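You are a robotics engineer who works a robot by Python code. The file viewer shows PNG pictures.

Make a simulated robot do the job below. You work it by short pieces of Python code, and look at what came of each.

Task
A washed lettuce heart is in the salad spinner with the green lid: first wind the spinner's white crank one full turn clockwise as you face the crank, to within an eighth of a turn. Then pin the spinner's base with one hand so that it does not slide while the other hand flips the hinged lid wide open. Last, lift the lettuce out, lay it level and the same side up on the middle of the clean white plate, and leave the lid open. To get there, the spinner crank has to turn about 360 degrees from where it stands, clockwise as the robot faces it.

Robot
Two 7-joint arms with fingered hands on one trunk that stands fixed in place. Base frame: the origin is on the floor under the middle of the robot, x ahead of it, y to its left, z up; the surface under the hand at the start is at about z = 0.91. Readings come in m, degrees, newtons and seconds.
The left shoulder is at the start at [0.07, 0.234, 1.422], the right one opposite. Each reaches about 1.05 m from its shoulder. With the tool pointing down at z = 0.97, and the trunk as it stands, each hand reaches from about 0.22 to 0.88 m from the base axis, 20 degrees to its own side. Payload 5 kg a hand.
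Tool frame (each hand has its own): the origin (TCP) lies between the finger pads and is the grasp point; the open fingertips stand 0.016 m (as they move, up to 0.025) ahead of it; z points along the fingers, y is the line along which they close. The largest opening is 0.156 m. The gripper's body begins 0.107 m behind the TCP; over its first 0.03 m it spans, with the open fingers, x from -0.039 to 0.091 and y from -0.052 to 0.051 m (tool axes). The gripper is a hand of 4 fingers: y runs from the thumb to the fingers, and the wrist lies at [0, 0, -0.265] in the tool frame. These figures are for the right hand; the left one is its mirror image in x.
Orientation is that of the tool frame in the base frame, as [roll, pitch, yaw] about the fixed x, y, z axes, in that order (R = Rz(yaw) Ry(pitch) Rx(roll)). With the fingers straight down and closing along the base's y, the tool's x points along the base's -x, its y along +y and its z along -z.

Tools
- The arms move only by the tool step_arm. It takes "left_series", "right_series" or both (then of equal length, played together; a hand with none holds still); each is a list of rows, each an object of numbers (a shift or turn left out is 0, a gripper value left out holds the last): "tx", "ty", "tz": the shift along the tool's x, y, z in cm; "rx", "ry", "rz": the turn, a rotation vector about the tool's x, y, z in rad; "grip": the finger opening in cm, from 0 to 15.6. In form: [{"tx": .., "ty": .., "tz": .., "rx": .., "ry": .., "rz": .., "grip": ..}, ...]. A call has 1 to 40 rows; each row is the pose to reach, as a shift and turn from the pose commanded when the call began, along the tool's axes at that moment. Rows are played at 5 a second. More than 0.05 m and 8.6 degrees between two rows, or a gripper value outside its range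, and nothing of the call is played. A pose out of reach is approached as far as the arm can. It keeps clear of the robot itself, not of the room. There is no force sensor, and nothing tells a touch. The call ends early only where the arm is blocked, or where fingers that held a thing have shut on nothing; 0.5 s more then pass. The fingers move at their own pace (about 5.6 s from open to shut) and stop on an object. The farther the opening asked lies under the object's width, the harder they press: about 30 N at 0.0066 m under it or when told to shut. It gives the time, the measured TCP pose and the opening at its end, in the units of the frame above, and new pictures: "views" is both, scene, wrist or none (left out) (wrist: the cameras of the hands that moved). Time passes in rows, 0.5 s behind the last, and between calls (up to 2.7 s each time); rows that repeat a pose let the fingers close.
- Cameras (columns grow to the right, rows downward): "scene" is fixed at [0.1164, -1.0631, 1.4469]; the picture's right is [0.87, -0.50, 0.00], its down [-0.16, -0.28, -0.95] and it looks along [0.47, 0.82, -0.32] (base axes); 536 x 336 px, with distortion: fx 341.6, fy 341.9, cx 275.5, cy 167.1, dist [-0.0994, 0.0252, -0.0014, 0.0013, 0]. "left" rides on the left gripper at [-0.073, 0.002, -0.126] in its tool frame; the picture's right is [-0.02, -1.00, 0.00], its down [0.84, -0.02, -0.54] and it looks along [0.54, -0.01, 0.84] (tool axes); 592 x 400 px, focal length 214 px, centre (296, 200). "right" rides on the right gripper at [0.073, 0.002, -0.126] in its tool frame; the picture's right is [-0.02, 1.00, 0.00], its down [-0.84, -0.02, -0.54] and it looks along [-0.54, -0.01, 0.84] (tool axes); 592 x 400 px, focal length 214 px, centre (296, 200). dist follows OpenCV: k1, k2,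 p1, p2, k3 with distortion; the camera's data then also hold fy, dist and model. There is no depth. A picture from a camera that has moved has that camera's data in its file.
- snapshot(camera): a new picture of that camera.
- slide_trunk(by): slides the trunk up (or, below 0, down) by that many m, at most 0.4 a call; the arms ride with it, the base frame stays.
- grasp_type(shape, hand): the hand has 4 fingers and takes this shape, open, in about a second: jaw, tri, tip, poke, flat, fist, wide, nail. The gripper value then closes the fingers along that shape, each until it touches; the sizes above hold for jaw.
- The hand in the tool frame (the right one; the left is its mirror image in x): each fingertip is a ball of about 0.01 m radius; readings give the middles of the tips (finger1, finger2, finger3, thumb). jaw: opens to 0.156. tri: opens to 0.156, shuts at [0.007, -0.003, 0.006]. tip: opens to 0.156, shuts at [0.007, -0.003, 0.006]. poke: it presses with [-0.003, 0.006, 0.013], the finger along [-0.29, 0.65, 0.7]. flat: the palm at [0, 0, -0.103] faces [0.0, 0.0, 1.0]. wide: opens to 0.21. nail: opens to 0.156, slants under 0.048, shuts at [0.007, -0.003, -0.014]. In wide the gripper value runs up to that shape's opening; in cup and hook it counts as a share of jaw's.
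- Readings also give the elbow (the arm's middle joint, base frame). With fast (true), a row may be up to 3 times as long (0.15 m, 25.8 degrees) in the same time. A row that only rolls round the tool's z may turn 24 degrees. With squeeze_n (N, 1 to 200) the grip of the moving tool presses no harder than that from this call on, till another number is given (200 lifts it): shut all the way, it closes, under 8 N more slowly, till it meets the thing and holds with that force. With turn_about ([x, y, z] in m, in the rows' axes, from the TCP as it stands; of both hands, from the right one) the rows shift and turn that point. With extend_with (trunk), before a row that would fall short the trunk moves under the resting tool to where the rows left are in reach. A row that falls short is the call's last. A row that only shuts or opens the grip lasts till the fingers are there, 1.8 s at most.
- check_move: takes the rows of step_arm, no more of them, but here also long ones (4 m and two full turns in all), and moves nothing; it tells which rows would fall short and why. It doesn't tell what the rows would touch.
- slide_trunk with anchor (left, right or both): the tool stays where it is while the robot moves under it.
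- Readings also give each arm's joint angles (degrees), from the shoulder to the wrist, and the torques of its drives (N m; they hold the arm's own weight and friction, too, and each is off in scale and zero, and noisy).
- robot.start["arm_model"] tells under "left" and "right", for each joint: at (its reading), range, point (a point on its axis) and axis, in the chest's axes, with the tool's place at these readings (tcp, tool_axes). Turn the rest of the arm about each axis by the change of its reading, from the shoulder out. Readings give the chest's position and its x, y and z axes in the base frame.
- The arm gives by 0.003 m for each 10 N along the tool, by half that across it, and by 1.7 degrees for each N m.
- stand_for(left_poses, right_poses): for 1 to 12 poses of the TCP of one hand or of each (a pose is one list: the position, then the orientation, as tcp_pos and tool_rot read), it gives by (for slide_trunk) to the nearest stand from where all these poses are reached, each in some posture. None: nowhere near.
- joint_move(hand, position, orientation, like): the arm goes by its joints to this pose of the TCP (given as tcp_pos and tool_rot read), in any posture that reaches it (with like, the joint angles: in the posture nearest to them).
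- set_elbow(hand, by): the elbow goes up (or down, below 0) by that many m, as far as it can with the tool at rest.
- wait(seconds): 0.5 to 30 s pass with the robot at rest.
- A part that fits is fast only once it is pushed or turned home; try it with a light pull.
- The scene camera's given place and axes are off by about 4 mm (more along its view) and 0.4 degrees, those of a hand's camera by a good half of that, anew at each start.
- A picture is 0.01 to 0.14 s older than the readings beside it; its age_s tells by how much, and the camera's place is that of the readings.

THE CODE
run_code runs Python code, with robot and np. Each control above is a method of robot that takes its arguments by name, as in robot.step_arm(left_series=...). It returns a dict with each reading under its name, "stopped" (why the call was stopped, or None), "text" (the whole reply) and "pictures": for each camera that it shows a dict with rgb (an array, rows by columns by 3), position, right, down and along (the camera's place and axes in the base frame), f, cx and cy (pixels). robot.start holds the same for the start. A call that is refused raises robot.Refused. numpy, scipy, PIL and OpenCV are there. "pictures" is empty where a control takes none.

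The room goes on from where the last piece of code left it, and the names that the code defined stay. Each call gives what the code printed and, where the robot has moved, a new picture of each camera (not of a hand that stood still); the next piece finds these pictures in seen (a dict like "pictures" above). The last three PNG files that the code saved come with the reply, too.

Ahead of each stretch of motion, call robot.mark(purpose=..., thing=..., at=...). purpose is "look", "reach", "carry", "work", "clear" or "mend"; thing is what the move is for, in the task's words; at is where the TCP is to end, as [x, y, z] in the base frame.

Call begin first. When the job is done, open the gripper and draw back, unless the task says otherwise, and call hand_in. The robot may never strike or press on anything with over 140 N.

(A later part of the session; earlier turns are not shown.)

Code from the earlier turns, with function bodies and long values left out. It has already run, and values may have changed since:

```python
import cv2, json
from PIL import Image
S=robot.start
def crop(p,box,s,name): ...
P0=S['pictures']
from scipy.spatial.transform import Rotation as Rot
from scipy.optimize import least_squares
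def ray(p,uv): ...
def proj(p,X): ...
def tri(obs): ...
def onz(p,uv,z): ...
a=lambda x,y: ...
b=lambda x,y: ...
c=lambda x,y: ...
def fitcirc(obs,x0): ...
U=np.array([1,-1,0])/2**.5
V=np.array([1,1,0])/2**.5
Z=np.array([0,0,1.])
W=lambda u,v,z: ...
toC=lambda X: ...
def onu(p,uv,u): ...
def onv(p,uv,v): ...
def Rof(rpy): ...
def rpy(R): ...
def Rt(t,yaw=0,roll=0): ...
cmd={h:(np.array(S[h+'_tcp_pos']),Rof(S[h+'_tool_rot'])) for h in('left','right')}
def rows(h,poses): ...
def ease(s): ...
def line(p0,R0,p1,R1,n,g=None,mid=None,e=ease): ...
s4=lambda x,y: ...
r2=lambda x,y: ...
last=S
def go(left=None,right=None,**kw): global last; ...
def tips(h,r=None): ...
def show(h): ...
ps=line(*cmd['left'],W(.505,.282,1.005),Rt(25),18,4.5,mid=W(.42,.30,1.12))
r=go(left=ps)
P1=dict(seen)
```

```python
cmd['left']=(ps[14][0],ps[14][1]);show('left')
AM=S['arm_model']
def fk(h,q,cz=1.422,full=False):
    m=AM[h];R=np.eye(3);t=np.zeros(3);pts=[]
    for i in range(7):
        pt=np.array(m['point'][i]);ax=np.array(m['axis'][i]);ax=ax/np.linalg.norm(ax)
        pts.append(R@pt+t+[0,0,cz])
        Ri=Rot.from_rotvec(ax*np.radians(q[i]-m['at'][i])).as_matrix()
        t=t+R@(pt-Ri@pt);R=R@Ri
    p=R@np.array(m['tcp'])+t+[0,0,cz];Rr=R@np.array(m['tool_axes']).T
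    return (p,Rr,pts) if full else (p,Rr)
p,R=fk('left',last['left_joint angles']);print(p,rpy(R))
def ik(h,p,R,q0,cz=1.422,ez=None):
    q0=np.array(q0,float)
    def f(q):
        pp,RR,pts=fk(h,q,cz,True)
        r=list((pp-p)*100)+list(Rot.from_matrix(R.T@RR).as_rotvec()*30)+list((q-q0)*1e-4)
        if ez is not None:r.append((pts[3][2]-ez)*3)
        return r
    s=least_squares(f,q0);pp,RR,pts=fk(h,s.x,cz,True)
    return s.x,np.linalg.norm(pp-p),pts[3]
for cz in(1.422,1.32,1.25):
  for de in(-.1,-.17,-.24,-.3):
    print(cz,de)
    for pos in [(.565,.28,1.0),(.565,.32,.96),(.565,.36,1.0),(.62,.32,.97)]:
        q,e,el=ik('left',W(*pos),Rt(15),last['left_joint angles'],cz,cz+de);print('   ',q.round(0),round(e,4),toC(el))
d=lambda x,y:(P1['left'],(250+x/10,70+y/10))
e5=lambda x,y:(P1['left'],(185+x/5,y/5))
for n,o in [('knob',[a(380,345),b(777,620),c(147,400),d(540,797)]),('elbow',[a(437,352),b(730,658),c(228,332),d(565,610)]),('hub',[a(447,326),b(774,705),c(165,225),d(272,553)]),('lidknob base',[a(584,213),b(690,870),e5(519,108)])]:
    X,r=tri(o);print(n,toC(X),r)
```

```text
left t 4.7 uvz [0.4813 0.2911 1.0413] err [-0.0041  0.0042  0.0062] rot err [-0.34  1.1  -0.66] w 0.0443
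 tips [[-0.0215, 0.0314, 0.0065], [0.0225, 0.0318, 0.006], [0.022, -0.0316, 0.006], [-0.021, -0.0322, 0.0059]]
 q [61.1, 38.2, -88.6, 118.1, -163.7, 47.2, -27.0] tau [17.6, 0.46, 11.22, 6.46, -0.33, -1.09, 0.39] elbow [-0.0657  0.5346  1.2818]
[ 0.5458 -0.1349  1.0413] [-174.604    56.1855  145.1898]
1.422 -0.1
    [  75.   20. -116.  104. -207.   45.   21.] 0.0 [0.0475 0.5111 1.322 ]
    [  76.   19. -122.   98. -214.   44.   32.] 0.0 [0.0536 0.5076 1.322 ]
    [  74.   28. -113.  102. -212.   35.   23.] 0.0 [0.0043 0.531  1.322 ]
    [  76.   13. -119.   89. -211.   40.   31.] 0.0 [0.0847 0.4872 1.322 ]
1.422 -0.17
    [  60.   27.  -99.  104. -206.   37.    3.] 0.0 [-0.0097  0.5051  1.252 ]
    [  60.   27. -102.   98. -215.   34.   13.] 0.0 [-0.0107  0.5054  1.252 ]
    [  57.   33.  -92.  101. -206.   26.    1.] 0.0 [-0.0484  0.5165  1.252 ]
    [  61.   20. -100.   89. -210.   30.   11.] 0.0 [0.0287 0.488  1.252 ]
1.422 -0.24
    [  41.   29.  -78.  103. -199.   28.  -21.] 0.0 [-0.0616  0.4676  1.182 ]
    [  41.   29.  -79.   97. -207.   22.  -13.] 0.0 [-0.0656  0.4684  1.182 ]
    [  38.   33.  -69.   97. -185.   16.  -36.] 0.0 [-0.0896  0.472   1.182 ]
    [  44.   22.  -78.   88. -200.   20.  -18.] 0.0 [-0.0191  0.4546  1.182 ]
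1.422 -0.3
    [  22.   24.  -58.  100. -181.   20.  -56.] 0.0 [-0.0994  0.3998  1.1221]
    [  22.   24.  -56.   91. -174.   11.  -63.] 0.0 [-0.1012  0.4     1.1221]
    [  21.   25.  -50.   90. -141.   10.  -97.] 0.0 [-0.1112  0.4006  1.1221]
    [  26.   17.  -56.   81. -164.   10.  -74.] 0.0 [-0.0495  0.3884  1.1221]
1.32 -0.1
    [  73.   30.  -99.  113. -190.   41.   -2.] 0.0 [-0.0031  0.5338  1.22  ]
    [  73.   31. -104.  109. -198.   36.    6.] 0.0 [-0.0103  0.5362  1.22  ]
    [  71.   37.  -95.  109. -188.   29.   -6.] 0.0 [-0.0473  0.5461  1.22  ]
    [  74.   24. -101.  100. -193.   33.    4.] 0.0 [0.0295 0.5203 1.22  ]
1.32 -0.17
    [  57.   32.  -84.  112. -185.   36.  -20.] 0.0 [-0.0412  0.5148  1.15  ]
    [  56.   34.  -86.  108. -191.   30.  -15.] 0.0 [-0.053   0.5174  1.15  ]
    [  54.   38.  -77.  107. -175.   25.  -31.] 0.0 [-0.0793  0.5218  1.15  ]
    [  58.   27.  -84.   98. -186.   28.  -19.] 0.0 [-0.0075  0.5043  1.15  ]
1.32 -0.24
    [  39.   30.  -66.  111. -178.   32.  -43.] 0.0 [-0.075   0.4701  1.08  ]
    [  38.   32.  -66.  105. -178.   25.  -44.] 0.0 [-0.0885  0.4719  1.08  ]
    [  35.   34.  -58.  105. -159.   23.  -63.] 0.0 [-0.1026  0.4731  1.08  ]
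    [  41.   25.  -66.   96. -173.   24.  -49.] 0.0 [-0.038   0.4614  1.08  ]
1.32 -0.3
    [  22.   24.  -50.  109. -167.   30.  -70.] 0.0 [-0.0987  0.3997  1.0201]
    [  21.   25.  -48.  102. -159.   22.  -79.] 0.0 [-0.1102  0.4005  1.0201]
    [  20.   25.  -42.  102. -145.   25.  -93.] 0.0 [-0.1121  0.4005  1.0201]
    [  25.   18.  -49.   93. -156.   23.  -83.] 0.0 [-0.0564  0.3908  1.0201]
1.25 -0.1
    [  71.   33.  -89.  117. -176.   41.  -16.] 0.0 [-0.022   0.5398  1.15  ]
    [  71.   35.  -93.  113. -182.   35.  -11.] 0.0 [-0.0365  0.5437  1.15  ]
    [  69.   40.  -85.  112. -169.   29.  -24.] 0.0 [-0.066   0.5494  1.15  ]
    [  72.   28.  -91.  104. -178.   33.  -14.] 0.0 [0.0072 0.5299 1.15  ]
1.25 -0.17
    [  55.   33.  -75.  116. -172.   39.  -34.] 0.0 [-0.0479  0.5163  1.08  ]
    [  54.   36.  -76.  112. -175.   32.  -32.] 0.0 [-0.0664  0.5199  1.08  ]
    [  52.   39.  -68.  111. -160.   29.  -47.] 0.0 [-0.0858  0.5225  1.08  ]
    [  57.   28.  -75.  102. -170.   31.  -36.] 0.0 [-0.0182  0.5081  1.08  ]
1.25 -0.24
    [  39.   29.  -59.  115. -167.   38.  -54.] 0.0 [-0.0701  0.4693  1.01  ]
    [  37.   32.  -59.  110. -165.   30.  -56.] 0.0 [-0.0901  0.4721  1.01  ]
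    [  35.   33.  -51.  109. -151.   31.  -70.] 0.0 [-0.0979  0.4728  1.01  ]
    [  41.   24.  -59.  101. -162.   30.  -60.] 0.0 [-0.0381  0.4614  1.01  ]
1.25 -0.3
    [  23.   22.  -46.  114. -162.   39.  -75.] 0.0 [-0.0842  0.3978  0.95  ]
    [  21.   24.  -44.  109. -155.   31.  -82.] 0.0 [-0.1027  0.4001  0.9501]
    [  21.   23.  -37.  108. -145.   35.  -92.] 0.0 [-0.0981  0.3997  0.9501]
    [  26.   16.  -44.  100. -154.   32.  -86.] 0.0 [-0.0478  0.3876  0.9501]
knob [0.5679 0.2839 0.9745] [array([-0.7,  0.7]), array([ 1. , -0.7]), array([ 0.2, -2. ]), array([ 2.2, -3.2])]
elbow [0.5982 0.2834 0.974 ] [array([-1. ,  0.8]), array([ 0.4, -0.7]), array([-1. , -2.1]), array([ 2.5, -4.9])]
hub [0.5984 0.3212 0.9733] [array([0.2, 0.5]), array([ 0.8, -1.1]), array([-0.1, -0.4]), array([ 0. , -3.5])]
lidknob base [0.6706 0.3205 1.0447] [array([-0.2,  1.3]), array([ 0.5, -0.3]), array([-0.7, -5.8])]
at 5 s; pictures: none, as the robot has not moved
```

```python
for cz,de in[(1.422,-.14),(1.422,-.22),(1.422,-.28),(1.3,-.14),(1.3,-.22),(1.2,-.14)]:
  for t,yw in [(15,15),(20,0),(20,10),(20,20),(30,0),(30,10),(40,0),(80,0)]:
    o=[]
    for pos in [(.565,.28,1.0),(.565,.32,.96),(.565,.36,1.0),(.565,.32,1.04),(.62,.32,.97)]:
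        q,e,el=ik('left',W(*pos),Rt(t,yw),last['left_joint angles'],cz,cz+de);o.append(tuple(int(x) for x in q[4:6]))
    print(cz,de,t,yw,o)
p=P1['left'];T=tips('left')
im=cv2.resize(p['rgb'][120:270,170:430],None,fx=5,fy=5,interpolation=cv2.INTER_CUBIC)
def sphere_outline(p,X,r):
    dd=X-p['position'];L=np.linalg.norm(dd);dd=dd/L;e1=np.cross(dd,p['right']);e1/=np.linalg.norm(e1);e2=np.cross(dd,e1)
    an=np.linspace(0,2*np.pi,40)[:,None]
    return proj(p,X+r*(np.cos(an)*e1+np.sin(an)*e2))
for X in T:
    for uv in sphere_outline(p,X,.01): cv2.circle(im,tuple(int(x) for x in (uv-[170,120])*5),1,(255,255,0),-1)
Image.fromarray(im).save('a.png')
```

```text
1.422 -0.14 15 15 [(-200, 61), (-204, 58), (-202, 51), (-197, 56), (-200, 53)]
1.422 -0.14 20 0 [(-194, 37), (-202, 33), (-192, 26), (-184, 31), (-197, 30)]
1.422 -0.14 20 10 [(-193, 52), (-198, 47), (-193, 41), (-188, 47), (-194, 43)]
1.422 -0.14 20 20 [(-191, 65), (-194, 60), (-192, 56), (-188, 61), (-191, 56)]
1.422 -0.14 30 0 [(-169, 36), (-173, 30), (-159, 27), (-158, 34), (-166, 27)]
1.422 -0.14 30 10 [(-175, 50), (-178, 43), (-171, 40), (-168, 47), (-173, 40)]
1.422 -0.14 40 0 [(-149, 41), (-148, 34), (-139, 34), (-141, 42), (-142, 32)]
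1.422 -0.14 80 0 [(-119, 79), (-116, 73), (-118, 79), (-121, 85), (-122, 75)]
1.422 -0.22 15 15 [(-206, 53), (-210, 48), (-205, 43), (-200, 49), (-207, 45)]
1.422 -0.22 20 0 [(-187, 30), (-192, 24), (-173, 20), (-173, 27), (-185, 22)]
1.422 -0.22 20 10 [(-195, 46), (-199, 40), (-190, 35), (-187, 42), (-195, 37)]
1.422 -0.22 20 20 [(-198, 60), (-201, 54), (-196, 50), (-193, 56), (-198, 51)]
1.422 -0.22 30 0 [(-165, 36), (-163, 29), (-150, 29), (-154, 37), (-158, 28)]
1.422 -0.22 30 10 [(-177, 48), (-178, 41), (-169, 40), (-169, 47), (-174, 39)]
1.422 -0.22 40 0 [(-151, 46), (-148, 39), (-141, 41), (-145, 48), (-145, 38)]
1.422 -0.22 80 0 [(-145, 91), (-143, 86), (-147, 91), (-149, 97), (-171, 88)]
1.422 -0.28 15 15 [(-209, 45), (-213, 39), (-203, 35), (-201, 42), (-210, 37)]
1.422 -0.28 20 0 [(-176, 26), (-172, 18), (-151, 18), (-161, 26), (-165, 17)]
1.422 -0.28 20 10 [(-194, 40), (-196, 32), (-183, 30), (-184, 38), (-192, 31)]
1.422 -0.28 20 20 [(-203, 54), (-205, 47), (-198, 44), (-196, 51), (-203, 44)]
1.422 -0.28 30 0 [(-162, 37), (-156, 30), (-146, 32), (-153, 40), (-153, 30)]
1.422 -0.28 30 10 [(-178, 47), (-176, 39), (-167, 40), (-170, 47), (-174, 38)]
1.422 -0.28 40 0 [(-155, 50), (-151, 43), (-145, 47), (-149, 54), (-150, 44)]
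1.422 -0.28 80 0 [(-184, 99), (-183, 94), (-184, 98), (-184, 103), (-188, 89)]
1.3 -0.14 15 15 [(-189, 61), (-193, 56), (-187, 51), (-183, 57), (-189, 52)]
1.3 -0.14 20 0 [(-171, 39), (-175, 32), (-161, 29), (-160, 36), (-170, 30)]
1.3 -0.14 20 10 [(-179, 54), (-182, 47), (-174, 43), (-171, 51), (-178, 45)]
1.3 -0.14 20 20 [(-182, 68), (-185, 62), (-179, 58), (-177, 65), (-182, 59)]
1.3 -0.14 30 0 [(-152, 45), (-152, 37), (-142, 37), (-143, 45), (-148, 36)]
1.3 -0.14 30 10 [(-162, 57), (-163, 50), (-156, 48), (-155, 56), (-160, 48)]
1.3 -0.14 40 0 [(-140, 54), (-138, 47), (-131, 49), (-134, 56), (-135, 46)]
1.3 -0.14 80 0 [(-127, 97), (-124, 91), (-128, 96), (-132, 102), (-137, 92)]
1.3 -0.22 15 15 [(-192, 57), (-195, 50), (-187, 46), (-185, 53), (-192, 48)]
1.3 -0.22 20 0 [(-166, 38), (-165, 30), (-152, 30), (-155, 38), (-161, 30)]
1.3 -0.22 20 10 [(-180, 52), (-181, 44), (-171, 42), (-171, 50), (-178, 43)]
1.3 -0.22 20 20 [(-188, 65), (-189, 58), (-183, 56), (-182, 63), (-187, 56)]
1.3 -0.22 30 0 [(-153, 49), (-151, 41), (-142, 43), (-146, 51), (-149, 41)]
1.3 -0.22 30 10 [(-166, 59), (-165, 51), (-158, 52), (-159, 59), (-164, 50)]
1.3 -0.22 40 0 [(-146, 61), (-143, 54), (-138, 57), (-141, 64), (-143, 54)]
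1.3 -0.22 80 0 [(-160, 109), (-154, 103), (-166, 109), (-180, 115), (-188, 102)]
1.2 -0.14 15 15 [(-178, 64), (-180, 57), (-173, 54), (-171, 61), (-178, 55)]
1.2 -0.14 20 0 [(-156, 45), (-157, 38), (-145, 37), (-146, 45), (-153, 37)]
1.2 -0.14 20 10 [(-167, 59), (-168, 52), (-160, 49), (-159, 57), (-166, 50)]
1.2 -0.14 20 20 [(-173, 73), (-175, 66), (-169, 63), (-168, 70), (-173, 63)]
1.2 -0.14 30 0 [(-143, 55), (-142, 47), (-134, 48), (-136, 56), (-140, 47)]
1.2 -0.14 30 10 [(-153, 66), (-153, 58), (-147, 58), (-147, 66), (-152, 57)]
1.2 -0.14 40 0 [(-135, 66), (-133, 58), (-128, 61), (-130, 69), (-132, 58)]
1.2 -0.14 80 0 [(-140, 112), (-134, 105), (-143, 111), (-152, 118), (-159, 107)]
at 5 s; pictures: a.png
```

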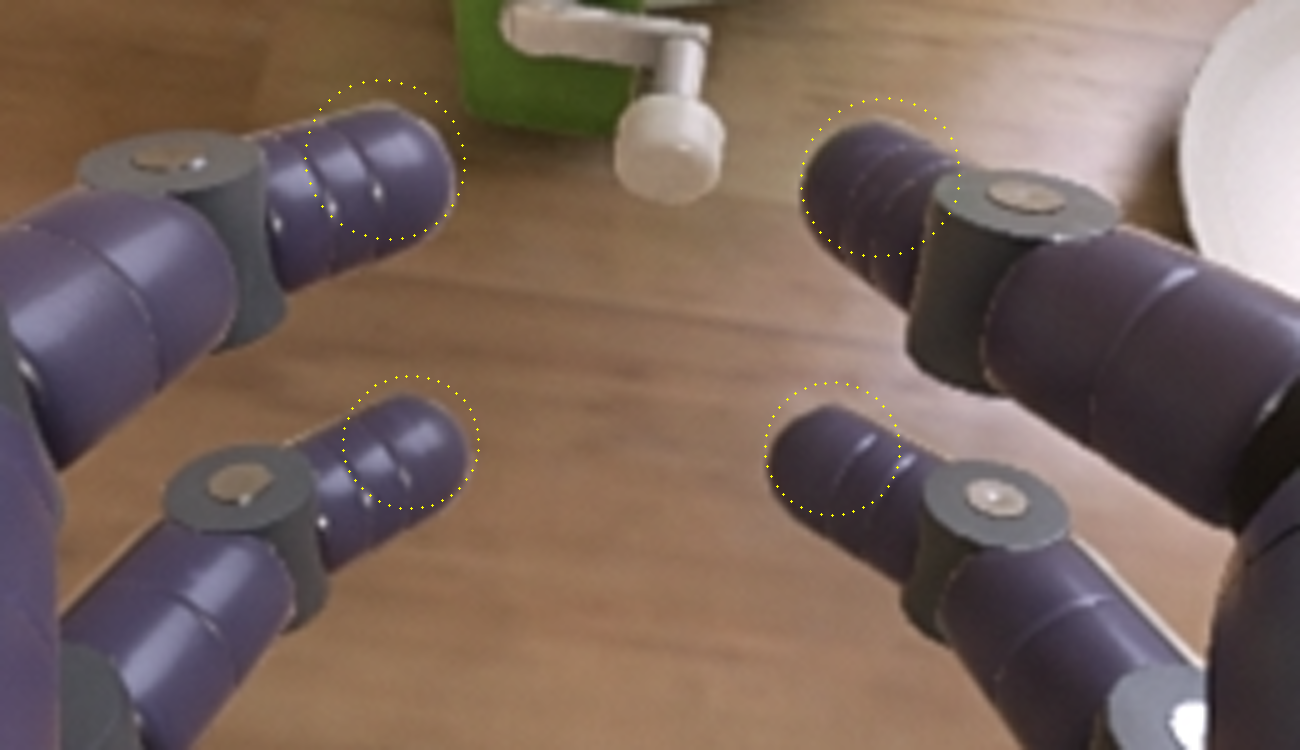

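```python
import copy
for k in P0:P0[k]['cam']=k
for k in P1:P1[k]['cam']=k
CAL={k:np.zeros(6) for k in('scene','left','right')}
def cal(p,x=None):
    x=CAL[p['cam']] if x is None else x
    Rc=np.stack([p['right'],p['down'],p['along']],1);q=dict(p)
    q['position']=p['position']+Rc@x[:3];R2=Rc@Rot.from_rotvec(x[3:]).as_matrix()
    q['right'],q['down'],q['along']=R2.T;return q
PTS={'knob':[a(380,345),b(777,620),c(147,400),d(540,797)],'elbow':[a(437,352),b(730,658),c(226,330),d(565,610)],'hub':[a(447,326),b(774,705),c(165,225),d(272,553)],'lkb':[a(584,213),b(690,870),e5(519,108)],
 'lemon':[a(450,228),(P1['left'],(96,151.5))],'lk':[a(584,177),b(699,893)]}
KNOWN=[(P1['left'],X,proj(P1['left'],X)[0]+[-.8,3.2]) for X in tips('left')]
def BA():
    names=list(PTS);cams=list(CAL)
    x0=np.concatenate([np.zeros(18)]+[tri(PTS[n])[0] for n in names])
    def f(x):
        cc={k:x[6*i:6*i+6] for i,k in enumerate(cams)};r=[]
        for k in cams:
            s=1 if k=='scene' else .6
            r+=list(cc[k][:3]/(.003*s))+list(cc[k][3:]/(np.radians(.3)*s))
        for i,n in enumerate(names):
            for p,uv in PTS[n]: r+=list((proj(cal(p,cc[p['cam']]),x[18+3*i:21+3*i])[0]-uv)/.6)
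        for p,X,uv in KNOWN: r+=list((proj(cal(p,cc[p['cam']]),X)[0]-uv)/1.2)
        return r
    s=least_squares(f,x0,x_scale=.001)
    for i,k in enumerate(cams):CAL[k]=s.x[6*i:6*i+6];print(k,CAL[k][:3],np.degrees(CAL[k][3:]))
    out={}
    for i,n in enumerate(names):
        X=s.x[18+3*i:21+3*i];out[n]=X;print(n,toC(X),[np.round(proj(cal(p),X)[0]-uv,1).tolist() for p,uv in PTS[n]])
    return out
G=BA()
pl=cal(P1['left']);L=(G['knob']-pl['position'])@pl['along'];print('knob dia',21.6*L/214.5,'stem',8.6*((G['elbow']-pl['position'])@pl['along'])/214.5)
# counter height from the front edge and wall foot seen by two cameras
for z in(.90,.91,.92):
    print(z,[toC(onz(cal(P0['right']),uv,z))[0].round(4) for uv in[(313,0),(402,120)]],[toC(onz(pl,uv,z))[0].round(4) for uv in[(0,303),(250,333),(380,347)]])
for uv in [d(92,250),d(525,290),d(125,725),d(465,760)]: print('box',toC(onu(pl,uv[1],.613)))
```

```text
scene [-0.0003  0.0017  0.    ] [-0.2293  0.0406  0.0245]
left [ 0.0008 -0.0017 -0.0004] [ 0.242  -0.0729 -0.232 ]
right [-0.     -0.0008 -0.0003] [ 0.1069  0.0045 -0.021 ]
knob [0.5695 0.2854 0.9703] [[-0.2, -0.2], [0.5, 0.0], [0.1, -0.8], [0.4, 0.3]]
elbow [0.6    0.2852 0.9683] [[-0.5, 0.4], [-0.2, -0.2], [-1.1, -0.6], [0.5, -0.5]]
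hub [0.6012 0.3223 0.9685] [[0.9, -0.1], [-0.2, -0.5], [0.3, 0.8], [-0.5, -0.1]]
lkb [0.6716 0.3202 1.0423] [[-0.1, 0.1], [-0.0, 0.0], [-0.0, -0.0]]
lemon [0.5489 0.5385 0.9354] [[0.2, -0.3], [0.0, 0.1]]
lk [0.6704 0.3192 1.0623] [[-0.3, 0.2], [-0.1, 0.3]]
knob dia 0.024747921397663353 stem 0.010420746445227986
0.9 [np.float64(0.3768), np.float64(0.3773)] [np.float64(0.3734), np.float64(0.3746), np.float64(0.3767)]
0.91 [np.float64(0.3785), np.float64(0.379)] [np.float64(0.3751), np.float64(0.3762), np.float64(0.3782)]
0.92 [np.float64(0.3801), np.float64(0.3807)] [np.float64(0.3767), np.float64(0.3777), np.float64(0.3797)]
box [0.613  0.3434 0.9982]
box [0.613  0.2955 1.0014]
box [0.613  0.3453 0.9161]
box [0.613  0.2957 0.9193]
at 5 s; pictures: none, as the robot has not moved
```

```python
PL=np.array([-.022,0,.006])
RK=Rt(83)
K0=W(.5695,.2854,.9693)
tgt=K0+.035*Z-RK@PL
ps=line(*cmd['left'],tgt,RK,9,4.4,mid=(cmd['left'][0]+tgt)/2+.015*Z)
ck=robot.check_move(left_series=rows('left',ps+[(W(.5695,.3224-.037*np.cos(q),.969-.037*np.sin(q))-RK@PL,RK,None) for q in np.radians(np.arange(0,361,20))]))['text'];print(ck)
if ck.startswith('every'):
    robot.mark(purpose='reach',thing="spinner's white crank",at=(K0-RK@PL).tolist())
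    r=go(left=ps)
```

```text
every row is in reach
left fingertips at the last pose, as now bent (base frame): [[0.625, -0.172, 0.973], [0.593, -0.142, 0.969], [0.549, -0.188, 0.969], [0.58, -0.218, 0.974]]
left t 6.9 uvz [0.5426 0.286  1.0122] err [-0.0043  0.0006  0.0046] rot err [ 0.39  1.2  -1.  ] w 0.044
 tips [[-0.0215, 0.0314, 0.0065], [0.0225, 0.0318, 0.006], [0.022, -0.0316, 0.006], [-0.021, -0.0322, 0.0059]]
 q [75.1, 4.8, -89.3, 67.3, -105.0, 78.2, -70.7] tau [25.91, -1.68, 10.39, 3.04, 0.49, -0.51, 0.3] elbow [0.1266 0.4537 1.3299]
at 7 s; pictures: scene, left
```

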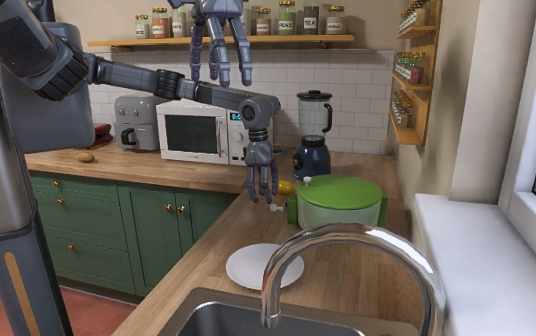

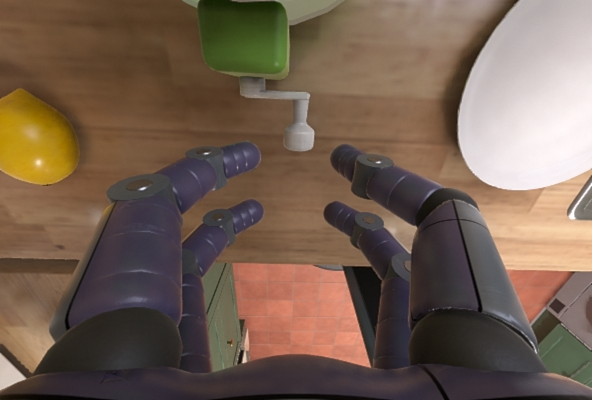

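```python
def sync(h): cmd[h]=(np.array(last[h+'_tcp_pos']),Rof(last[h+'_tool_rot']))
sync('left')
def grab():
    P={k:dict(v) for k,v in seen.items()}
    for k in P:P[k]['cam']=k
    return P
P2=grab()
print(last['text'][:600])
crop(P2['left'],(190,0,350,170),6,'a.png')
crop(P2['scene'],(240,170,320,230),12,'b.png')
```

```text
time_s: 6.9
left_tcp_pos: [0.5859, -0.1815, 1.0122]
left_tool_rot: [-179.5, 5.8, 136.0]
left_gripper_width: 0.044
left_shape: tri
left_fingertips: [[-0.0215, 0.0314, 0.0065], [0.0225, 0.0318, 0.006], [0.022, -0.0316, 0.006], [-0.021, -0.0322, 0.0059]]
left_joint angles: [75.1, 4.8, -89.3, 67.3, -105.0, 78.2, -70.7]
left_joint torques: [25.91, -1.68, 10.39, 3.04, 0.49, -0.51, 0.3]
left_elbow: [0.4103, 0.2313, 1.3299]
right_tcp_pos: [0.3738, -0.3829, 1.3963]
right_tool_rot: [-179.9, 0.0, -179.9]
right_gripper_width: 0.1557
right_shape: jaw
right_fingertips: [[0.0226, 0.0868, 0.0058], [-0.0219, 0
at 7 s; pictures: a.png, b.png
```

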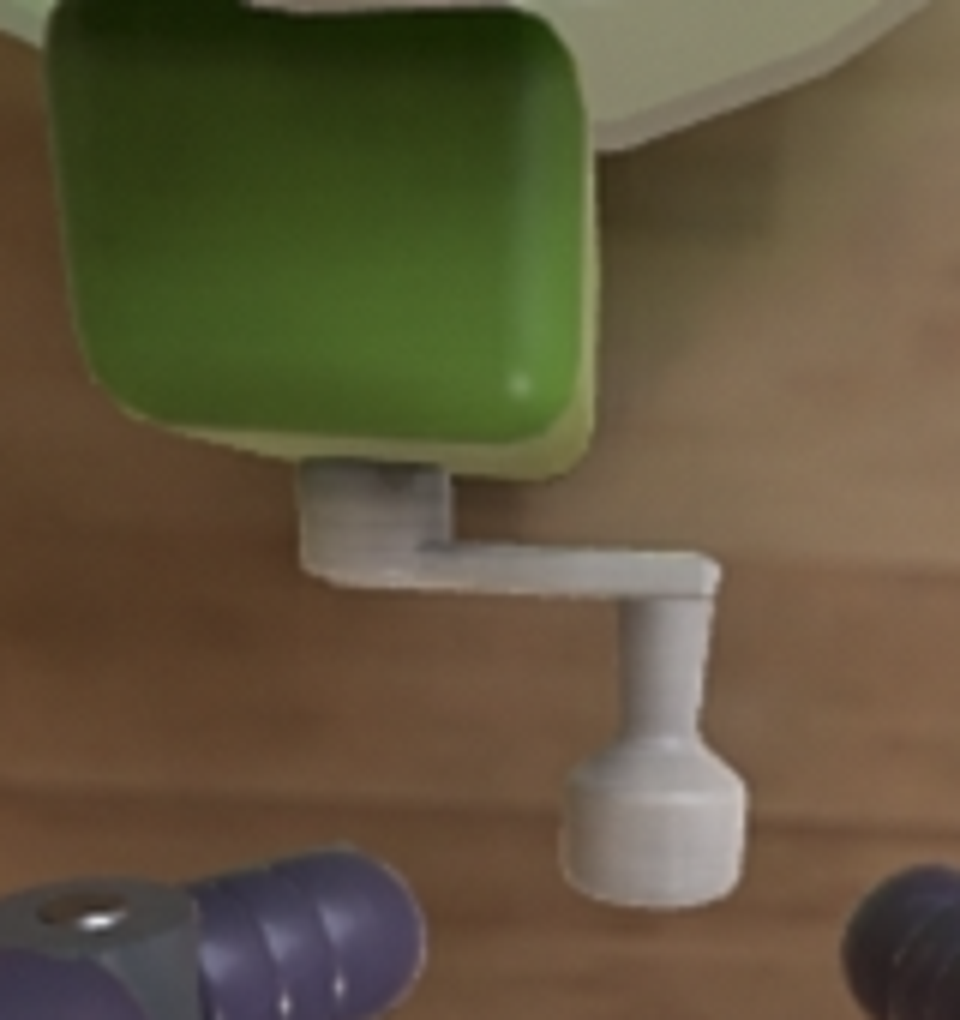

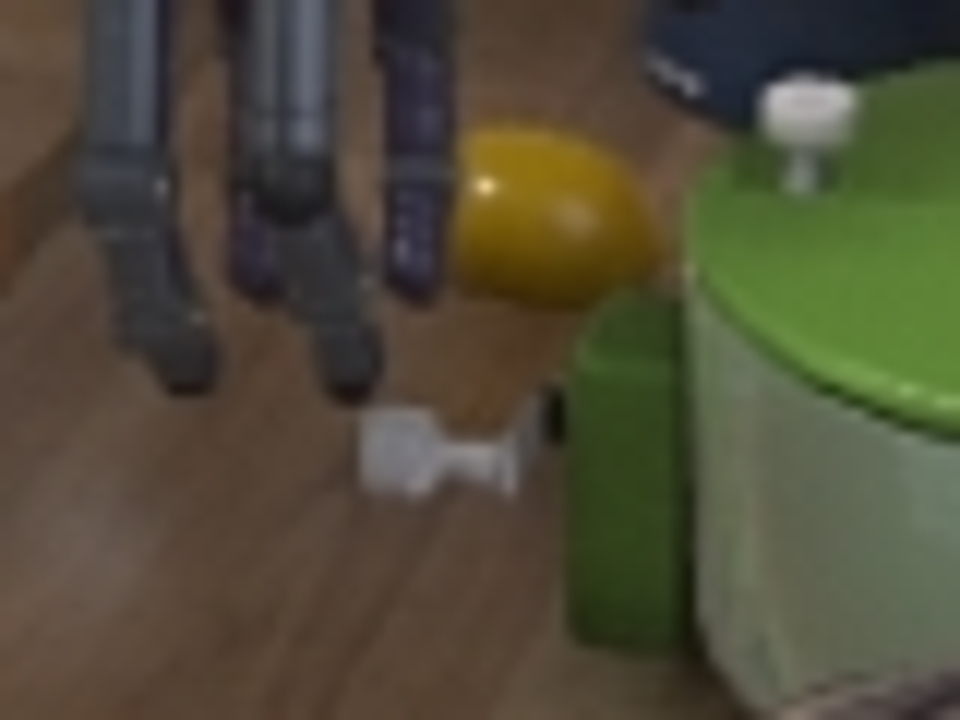

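```python
f6=lambda x,y:(P2['left'],(190+x/6,y/6))
g12=lambda x,y:np.array((240+x/12,170+y/12))
PTS['knob'].append(f6(655,825));PTS['elbow'].append(f6(668,576));PTS['hub'].append(f6(377,562));PTS['lemon'].append((P2['left'],(27,139)))
PTS['lemon'].pop()
T=tips('left')
KNOWN+= [(P2['scene'],T[0],g12(415,272)),(P2['scene'],T[1],g12(258,272)),(P2['scene'],T[2],g12(186,364)),(P2['scene'],T[3],g12(352,370))]
G=BA()
print([np.round(proj(cal(p),X)[0]-uv,1) for p,X,uv in KNOWN])
pl=cal(P2['left']);zk=G['knob'][2]
for n,xy in [('knobL',(562,825)),('knobR',(747,828)),('hubL',(300,505)),('hubR',(452,505)),('stemL',(620,650)),('stemR',(706,650)),('armA',(450,565)),('armB',(700,574))]:
    print(n,toC(onz(pl,f6(*xy)[1],zk)))
for xy in [(48,60),(75,300),(585,100),(580,350),(200,427),(480,440),(400,8)]: print('box',toC(onz(pl,f6(*xy)[1],.994)))
def overlay(p,box,s,curves,name):
    im=np.array(Image.fromarray(p['rgb']).crop(box).resize(((box[2]-box[0])*s,(box[3]-box[1])*s),Image.BICUBIC))
    for X in curves:
        for uv in proj(cal(p),X):
            if np.all(np.abs(uv)<3000): cv2.circle(im,tuple(int(x) for x in (uv-box[:2])*s),1,(255,0,0),-1)
    Image.fromarray(im).save(name)
def circle(c0,e1,e2,r,n=50):
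    an=np.linspace(0,2*np.pi,n)[:,None];return c0+r*(np.cos(an)*e1+np.sin(an)*e2)
cur=[circle(G['knob']+du*U,V,Z,.0115) for du in(-.007,.007)]+[circle(G['hub']+du*U,V,Z,.0085) for du in(0,.012)]
overlay(P2['left'],(190,0,350,170),6,cur,'a.png');overlay(P1['left'],(250,70,330,170),9,cur,'b.png')
```

```text
scene [-0.0003  0.0016  0.    ] [-0.2188  0.027   0.0283]
left [ 0.0008 -0.0017 -0.0006] [ 0.2194 -0.0921 -0.2343]
right [ 0.     -0.0008 -0.0002] [ 0.1081  0.0124 -0.0274]
knob [0.57   0.2857 0.9697] [[0.0, 0.1], [0.3, 0.1], [0.2, -1.1], [0.2, 0.2], [0.2, 0.2]]
elbow [0.6    0.2855 0.9682] [[-0.4, 0.4], [-0.1, -0.1], [-1.1, -0.8], [0.2, -0.5], [0.2, 0.1]]
hub [0.6003 0.3217 0.9693] [[0.7, -0.2], [-0.0, -0.6], [0.2, 1.3], [-0.1, 0.1], [-0.4, -0.2]]
lkb [0.6713 0.3202 1.0424] [[-0.1, 0.1], [-0.0, 0.0], [-0.0, -0.0]]
lemon [0.5485 0.5384 0.9358] [[0.2, -0.3], [0.0, 0.1]]
lk [0.6702 0.319  1.0627] [[-0.3, 0.2], [-0.1, 0.3]]
[array([0.4, 0.2]), array([ 0.2, -0.4]), array([-0.1, -0.1]), array([-0.2,  0.6]), array([-0.4,  0. ]), array([-0.2, -0.2]), array([ 0.3, -0.3]), array([-0.4, -0.6])]
knobL [0.5696 0.2983 0.9697]
knobR [0.5703 0.2735 0.9697]
hubL [0.6059 0.3303 0.9697]
hubR [0.6067 0.3121 0.9697]
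stemL [0.5915 0.2913 0.9697]
stemR [0.5919 0.2805 0.9697]
armA [0.6002 0.3125 0.9697]
armB [0.6005 0.2818 0.9697]
box [0.6402 0.345  0.994 ]
box [0.6222 0.3453 0.994 ]
box [0.6396 0.2962 0.994 ]
box [0.6202 0.2963 0.994 ]
box [0.612  0.3344 0.994 ]
box [0.6121 0.3062 0.994 ]
box [0.6453 0.313  0.994 ]
at 7 s; pictures: a.png, b.png
```

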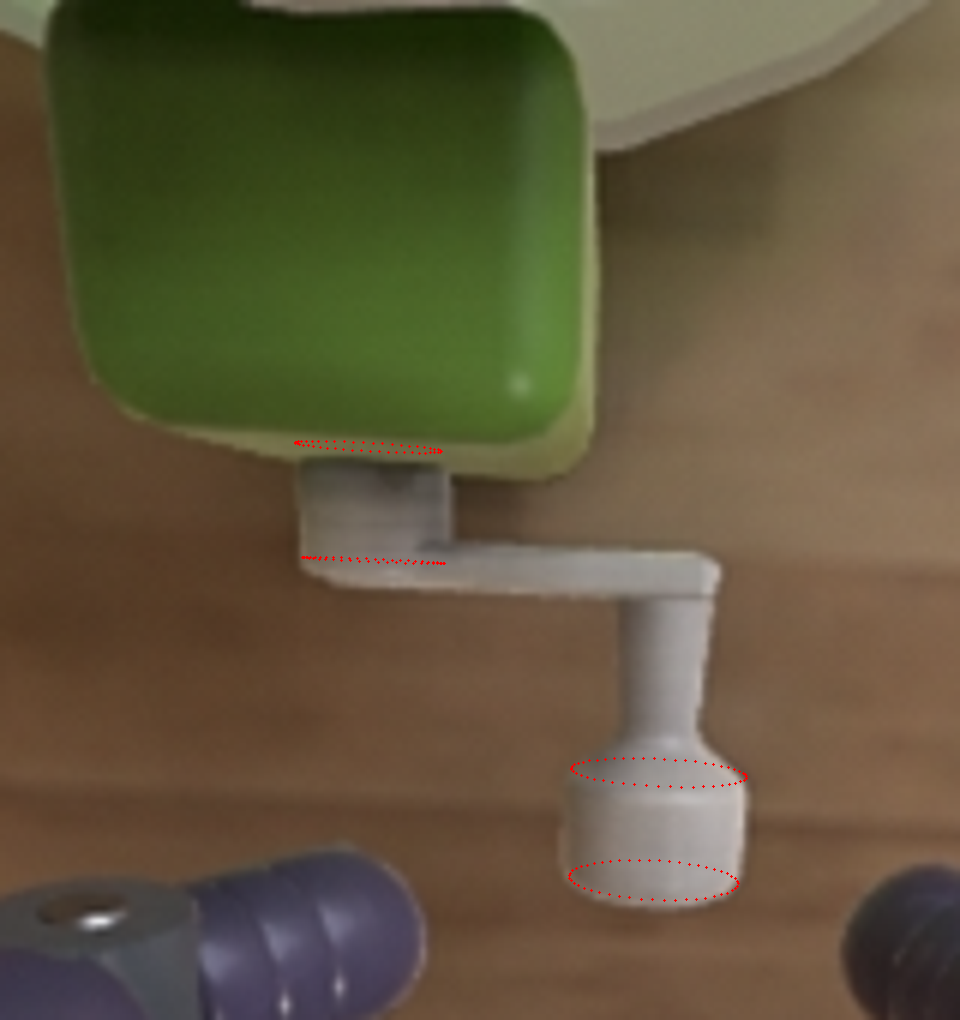

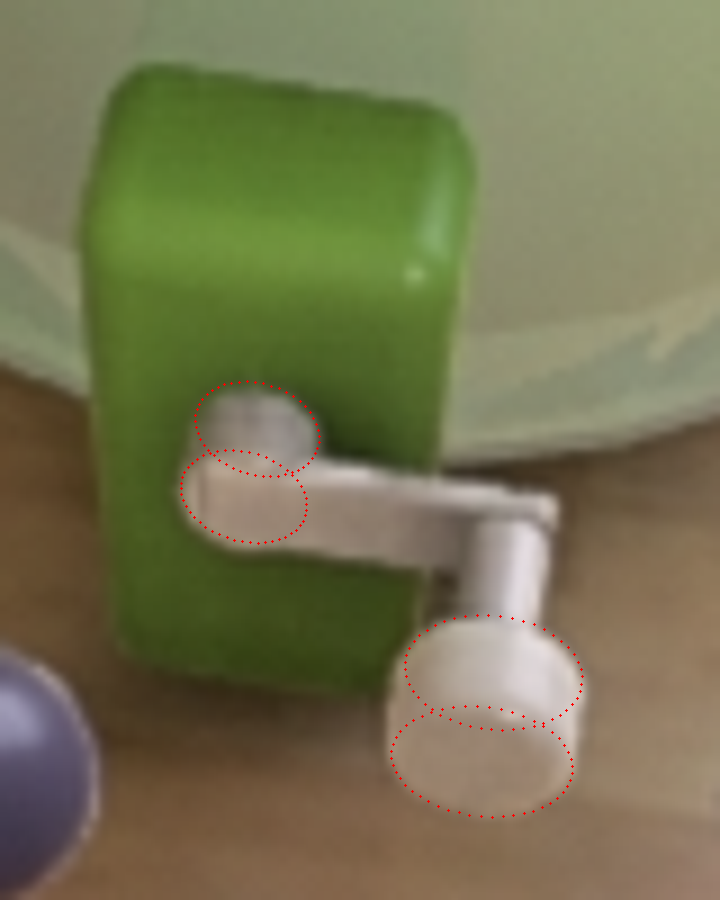

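```python
HV,HZ,RC=.3210,.9692,.0352
def Kp(q): q=np.radians(q);return W(.5702,HV-RC*np.cos(q),HZ-RC*np.sin(q))
tgt=Kp(0)+.001*Z-RK@PL
ps=line(*cmd['left'],tgt,RK,5)
ps=[(p,R,g) for (p,R,_),g in zip(ps,[4.4,4.0,3.7,3.4,3.1])]+[(tgt,RK,1.7)]*3
r=go(left=ps,squeeze_n=8);print(r['text'])
```

```text
left t 9.6 uvz [0.5484 0.2874 0.9739] err [0.0007 0.0016 0.0004] rot err [ 0.2  0.1 -0. ] w 0.0192
 tips [[-0.0223, 0.0166, 0.0051], [0.0226, 0.0082, 0.0023], [0.0223, -0.0092, 0.0018], [-0.0226, -0.0214, 0.0049]]
 q [72.6, 3.6, -91.0, 64.3, -106.8, 74.1, -72.7] tau [25.74, -1.28, 10.81, 1.99, 0.41, -0.39, 0.28] elbow [0.1305 0.4467 1.3133]
time_s: 9.6
left_tcp_pos: [0.591, -0.1845, 0.9739]
left_tool_rot: [-179.8, 6.9, 135.0]
left_gripper_width: 0.0192
left_shape: tri
left_fingertips: [[-0.0223, 0.0166, 0.0051], [0.0226, 0.0082, 0.0023], [0.0223, -0.0092, 0.0018], [-0.0226, -0.0214, 0.0049]]
left_joint angles: [72.6, 3.6, -91.0, 64.3, -106.8, 74.1, -72.7]
left_joint torques: [25.74, -1.28, 10.81, 1.99, 0.41, -0.39, 0.28]
left_elbow: [0.4081, 0.2236, 1.3133]
right_tcp_pos: [0.3735, -0.3826, 1.3965]
right_tool_rot: [-179.9, 0.0, -179.9]
right_gripper_width: 0.1557
right_shape: jaw
right_fingertips: [[0.0226, 0.0868, 0.0058], [-0.0219, 0.0873, 0.0059], [-0.0212, -0.087, 0.0064], [0.0223, -0.0873, 0.0059]]
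right_joint angles: [40.2, 116.3, -16.2, 118.3, -59.2, 102.5, 108.8]
right_joint torques: [7.04, 11.82, 11.85, -6.6, 1.23, 0.03, -0.04]
right_elbow: [-0.0005, -0.5542, 1.5513]
left joints allow a turn about the tool's z of: [100.0, -250.0]
trunk travel left (down, up): [-0.808, 0.132]
chest position: [0.0016, -0.001, 1.42]
chest axes: [[1.0, -0.0001, -0.0001], [0.0001, 1.0, 0.0003], [0.0001, -0.0003, 1.0]]
at 10 s; pictures: scene, left
```

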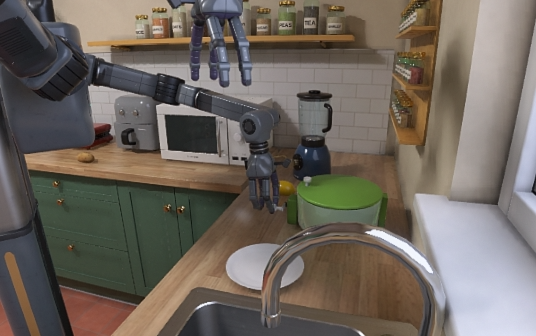

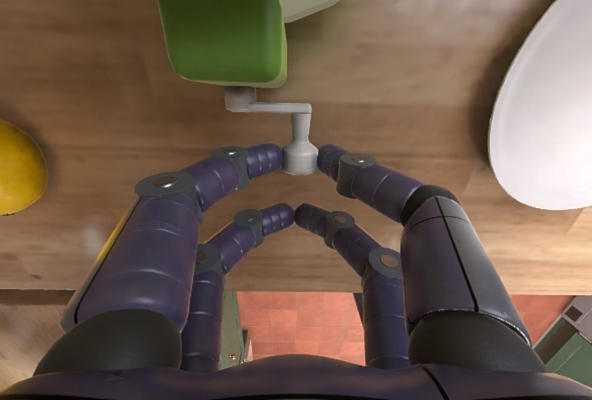

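```python
P3=grab()
def crankcur(q):
    return [circle(Kp(q)+du*U,V,Z,.012) for du in(-.007,.007)]+[circle(W(.6003+du,HV,HZ),V,Z,.009) for du in(0,.012)]
def tipcur(h,p):
    out=[]
    for X in tips(h):
        dd=X-p['position'];dd/=np.linalg.norm(dd);e1=np.cross(dd,p['right']);e1/=np.linalg.norm(e1);out.append(circle(X,e1,np.cross(dd,e1),.009,16))
    return out
overlay(P3['left'],(190,50,370,240),6,crankcur(0)+tipcur('left',P3['left']),'a.png');overlay(P3['scene'],(240,170,320,230),12,crankcur(0),'b.png')
print(toC(tips('left')))
```

```text
[[0.5711 0.304  0.9715]
 [0.5262 0.2956 0.9689]
 [0.5264 0.2782 0.9695]
 [0.5714 0.266  0.9718]]
at 10 s; pictures: a.png, b.png
```

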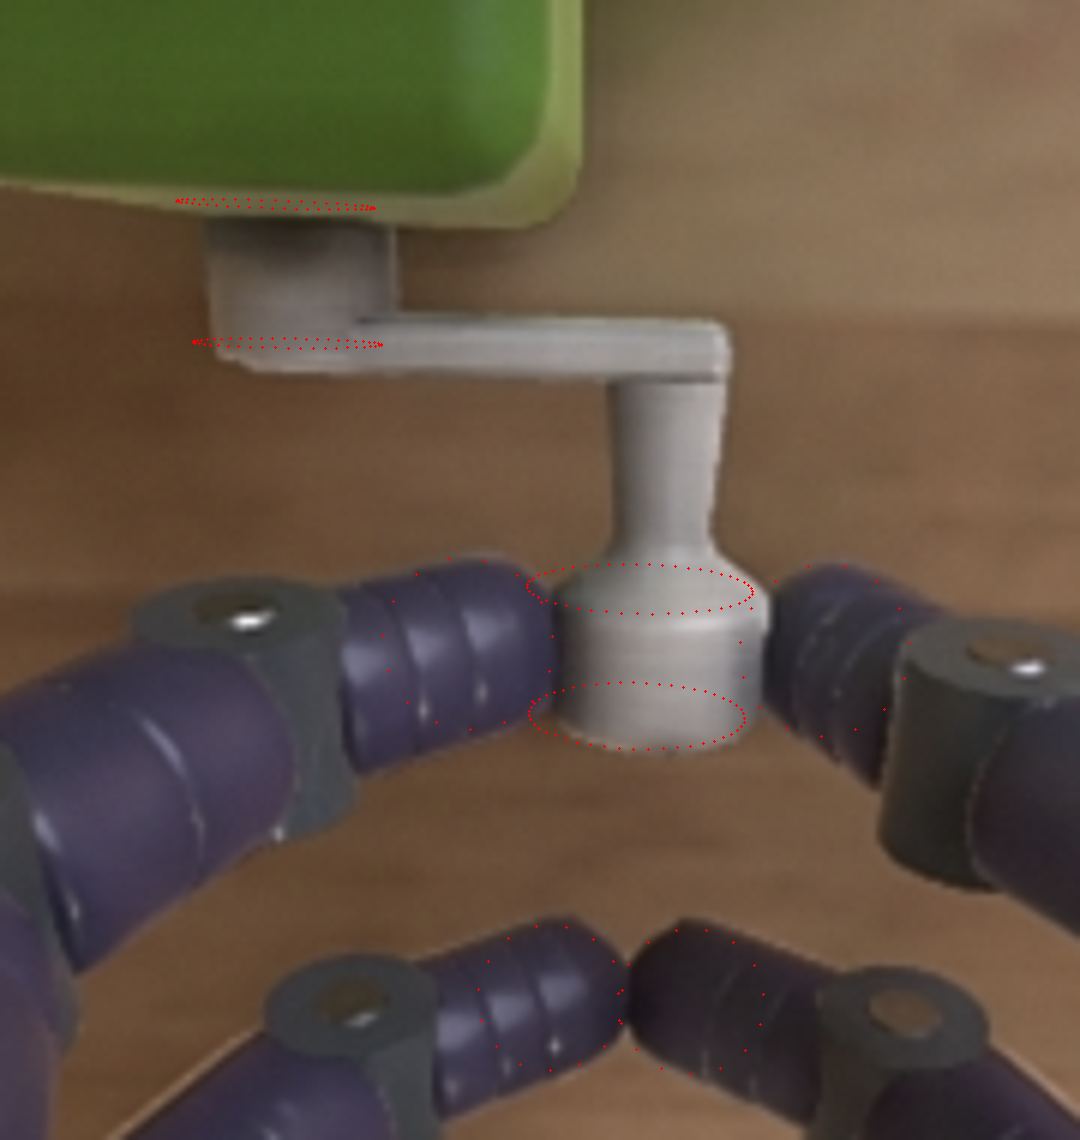

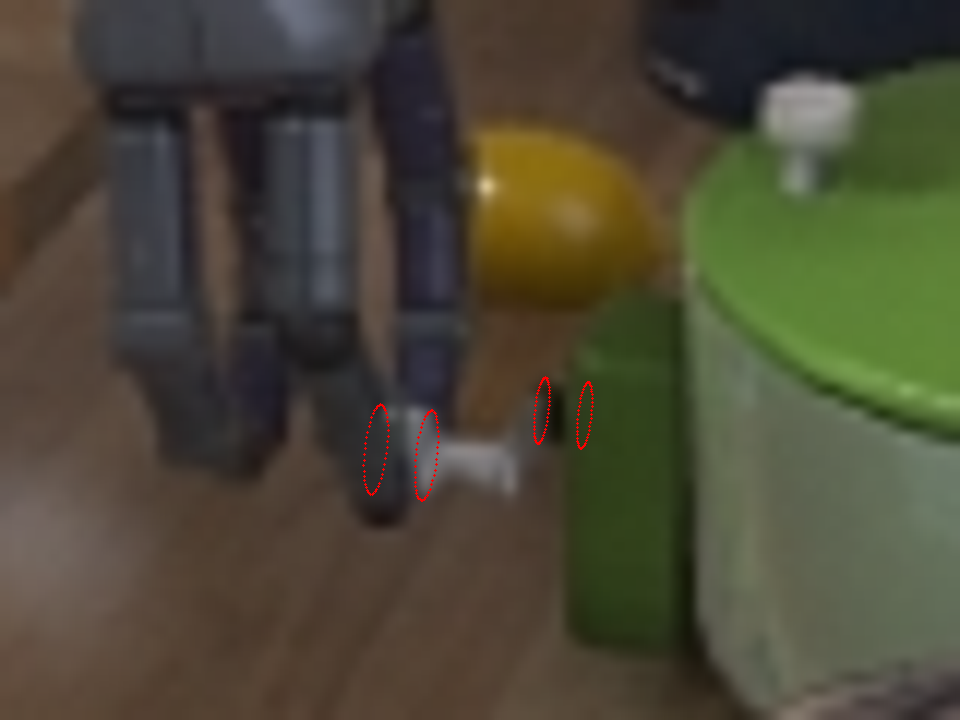

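```python
HV=.3205
robot.mark(purpose='work',thing="spinner's white crank",at=(Kp(360)-RK@PL).tolist())
ps=[(Kp(q)+.001*np.cos(np.radians(q))*Z-RK@PL,RK,None) for q in(8,20,33,45)]
r=go(left=ps,views='both')
def gp(r):
    P={k:dict(v) for k,v in r['pictures'].items()}
    for k in P:P[k]['cam']=k
    return P
P4=gp(r)
overlay(P4['left'],(190,50,370,240),6,crankcur(45)+tipcur('left',P4['left']),'a.png');overlay(P4['scene'],(240,170,320,230),12,crankcur(45),'b.png')
```

```text
left t 10.9 uvz [0.5474 0.2981 0.9472] err [-0.0002  0.0025 -0.0011] rot err [ 0.1  0.1 -0. ] w 0.0185
 tips [[-0.022, 0.0148, 0.0051], [0.0226, 0.0082, 0.0023], [0.0223, -0.0092, 0.0018], [-0.0226, -0.0214, 0.0049]]
 q [70.9, 3.5, -91.8, 62.0, -107.5, 71.9, -74.3] tau [24.93, -2.49, 11.5, 1.99, 0.32, -0.26, 0.36] elbow [0.1264 0.441  1.3057]
at 11 s; pictures: scene, left, a.png, b.png
```

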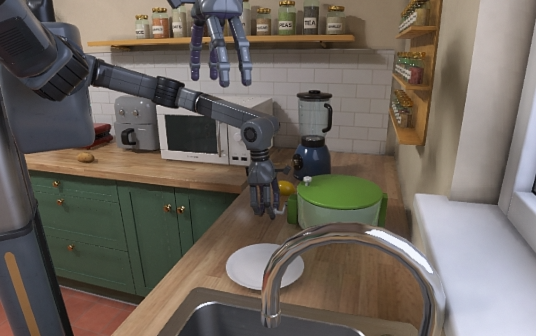

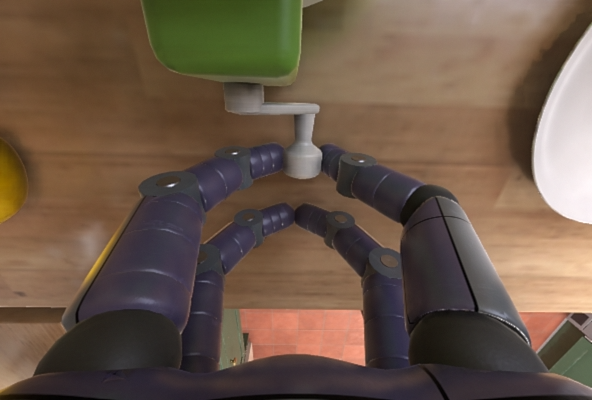

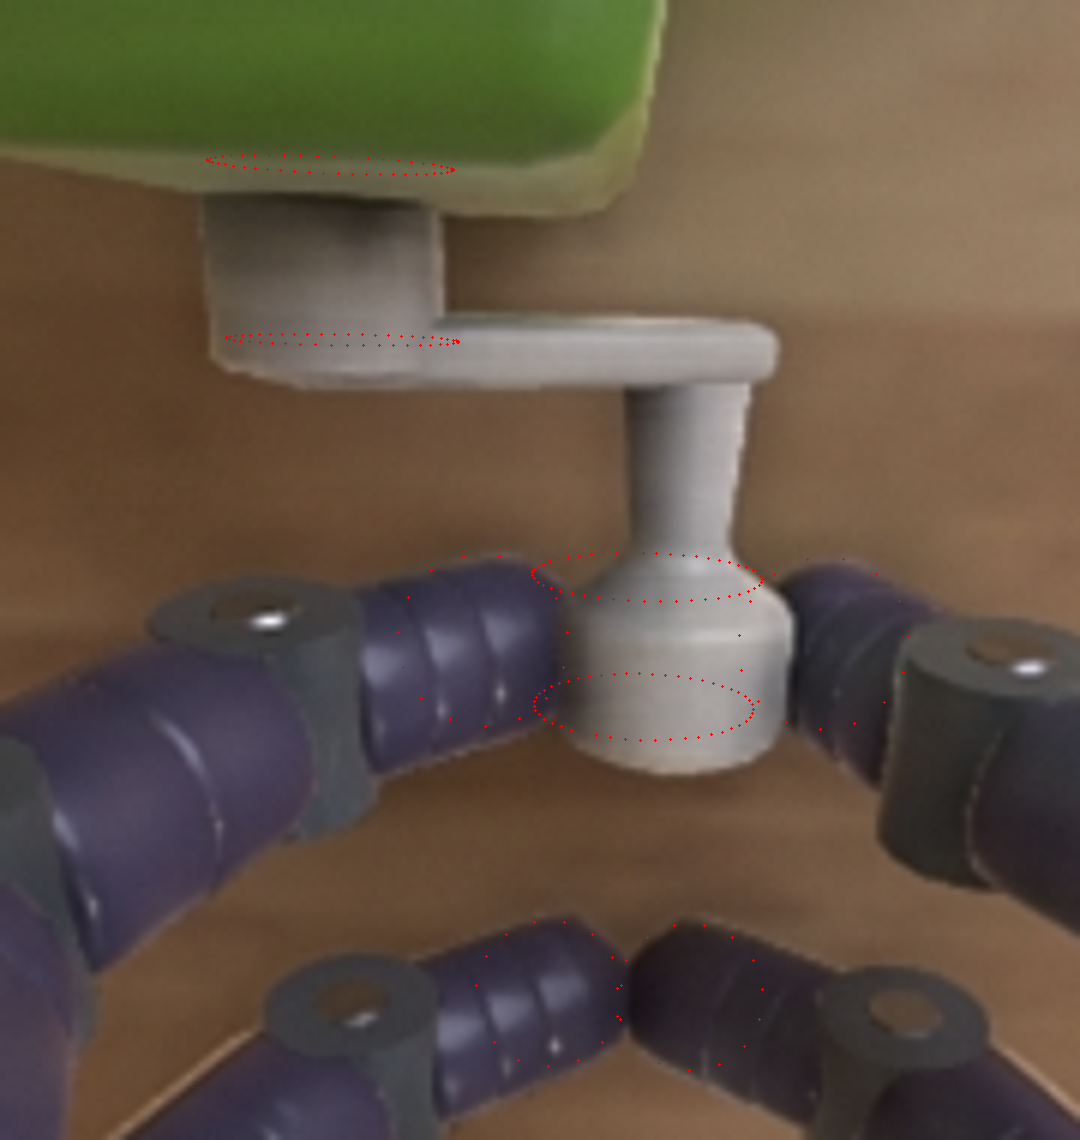

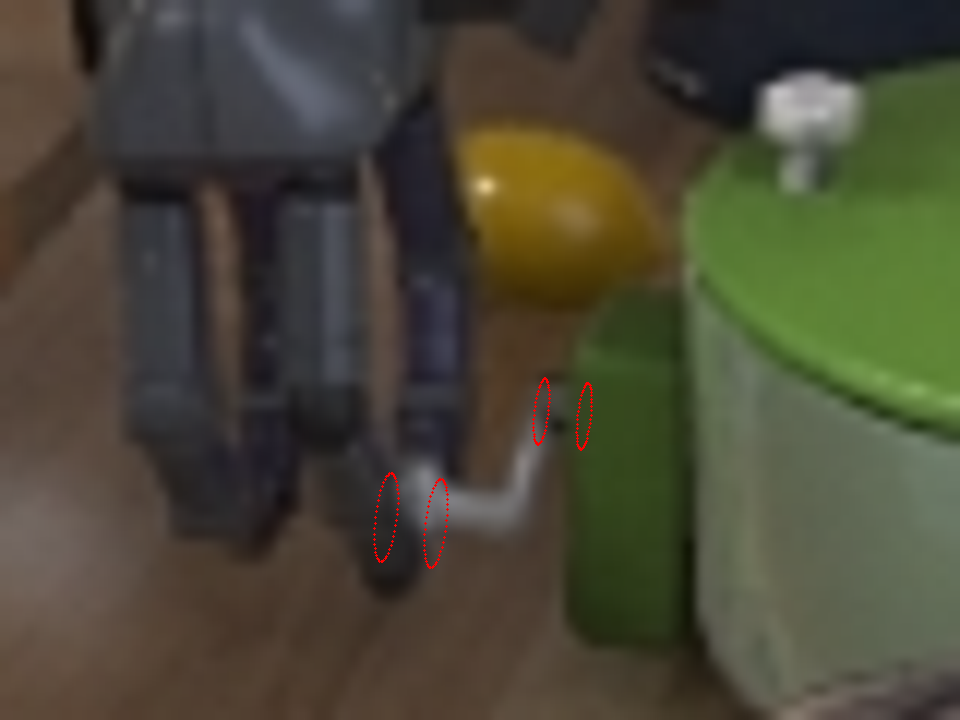

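```python
HV=.3195;D=.0207;HS=.0237
def thumb(q,al=None,Dd=D):
    al=np.radians(45-.55*(q-35) if al is None else al)
    return Kp(q)+V*(HS-Dd*np.cos(al))+Z*Dd*np.sin(al)-RK@PL
def fing(q,al=None,Dd=D):
    al=np.radians(-48.5+.58*(q-205) if al is None else al)
    return Kp(q)-V*(HS-Dd*np.cos(al))+Z*Dd*np.sin(al)-RK@PL
ps=[(cmd['left'][0],RK,2.8),(thumb(35,5,.0237),RK,2.8),(thumb(35,30,.023),RK,2.8),(thumb(35,47,.022),RK,2.8)]
ps+=[(thumb(q),RK,None) for q in np.linspace(45,205,13)]
r=go(left=ps,views='both',squeeze_n=15)
P5=gp(r)
overlay(P5['left'],(220,50,400,240),6,crankcur(205)+tipcur('left',P5['left']),'a.png');overlay(P5['scene'],(240,170,320,230),12,crankcur(205),'b.png')
```

```text
left t 15.3 uvz [0.5471 0.3634 0.9709] err [-0.0005  0.002  -0.0009] rot err [ 0.1  0.1 -0. ] w 0.0266
 tips [[-0.0223, 0.0241, 0.0058], [0.0219, 0.023, 0.006], [0.0221, -0.0232, 0.0062], [-0.0219, -0.0231, 0.0077]]
 q [73.0, 7.8, -90.0, 60.5, -104.7, 73.0, -81.0] tau [27.41, -1.16, 11.21, 0.51, 0.29, -0.41, 0.41] elbow [0.109  0.4653 1.3168]
at 15 s; pictures: scene, left, a.png, b.png
```

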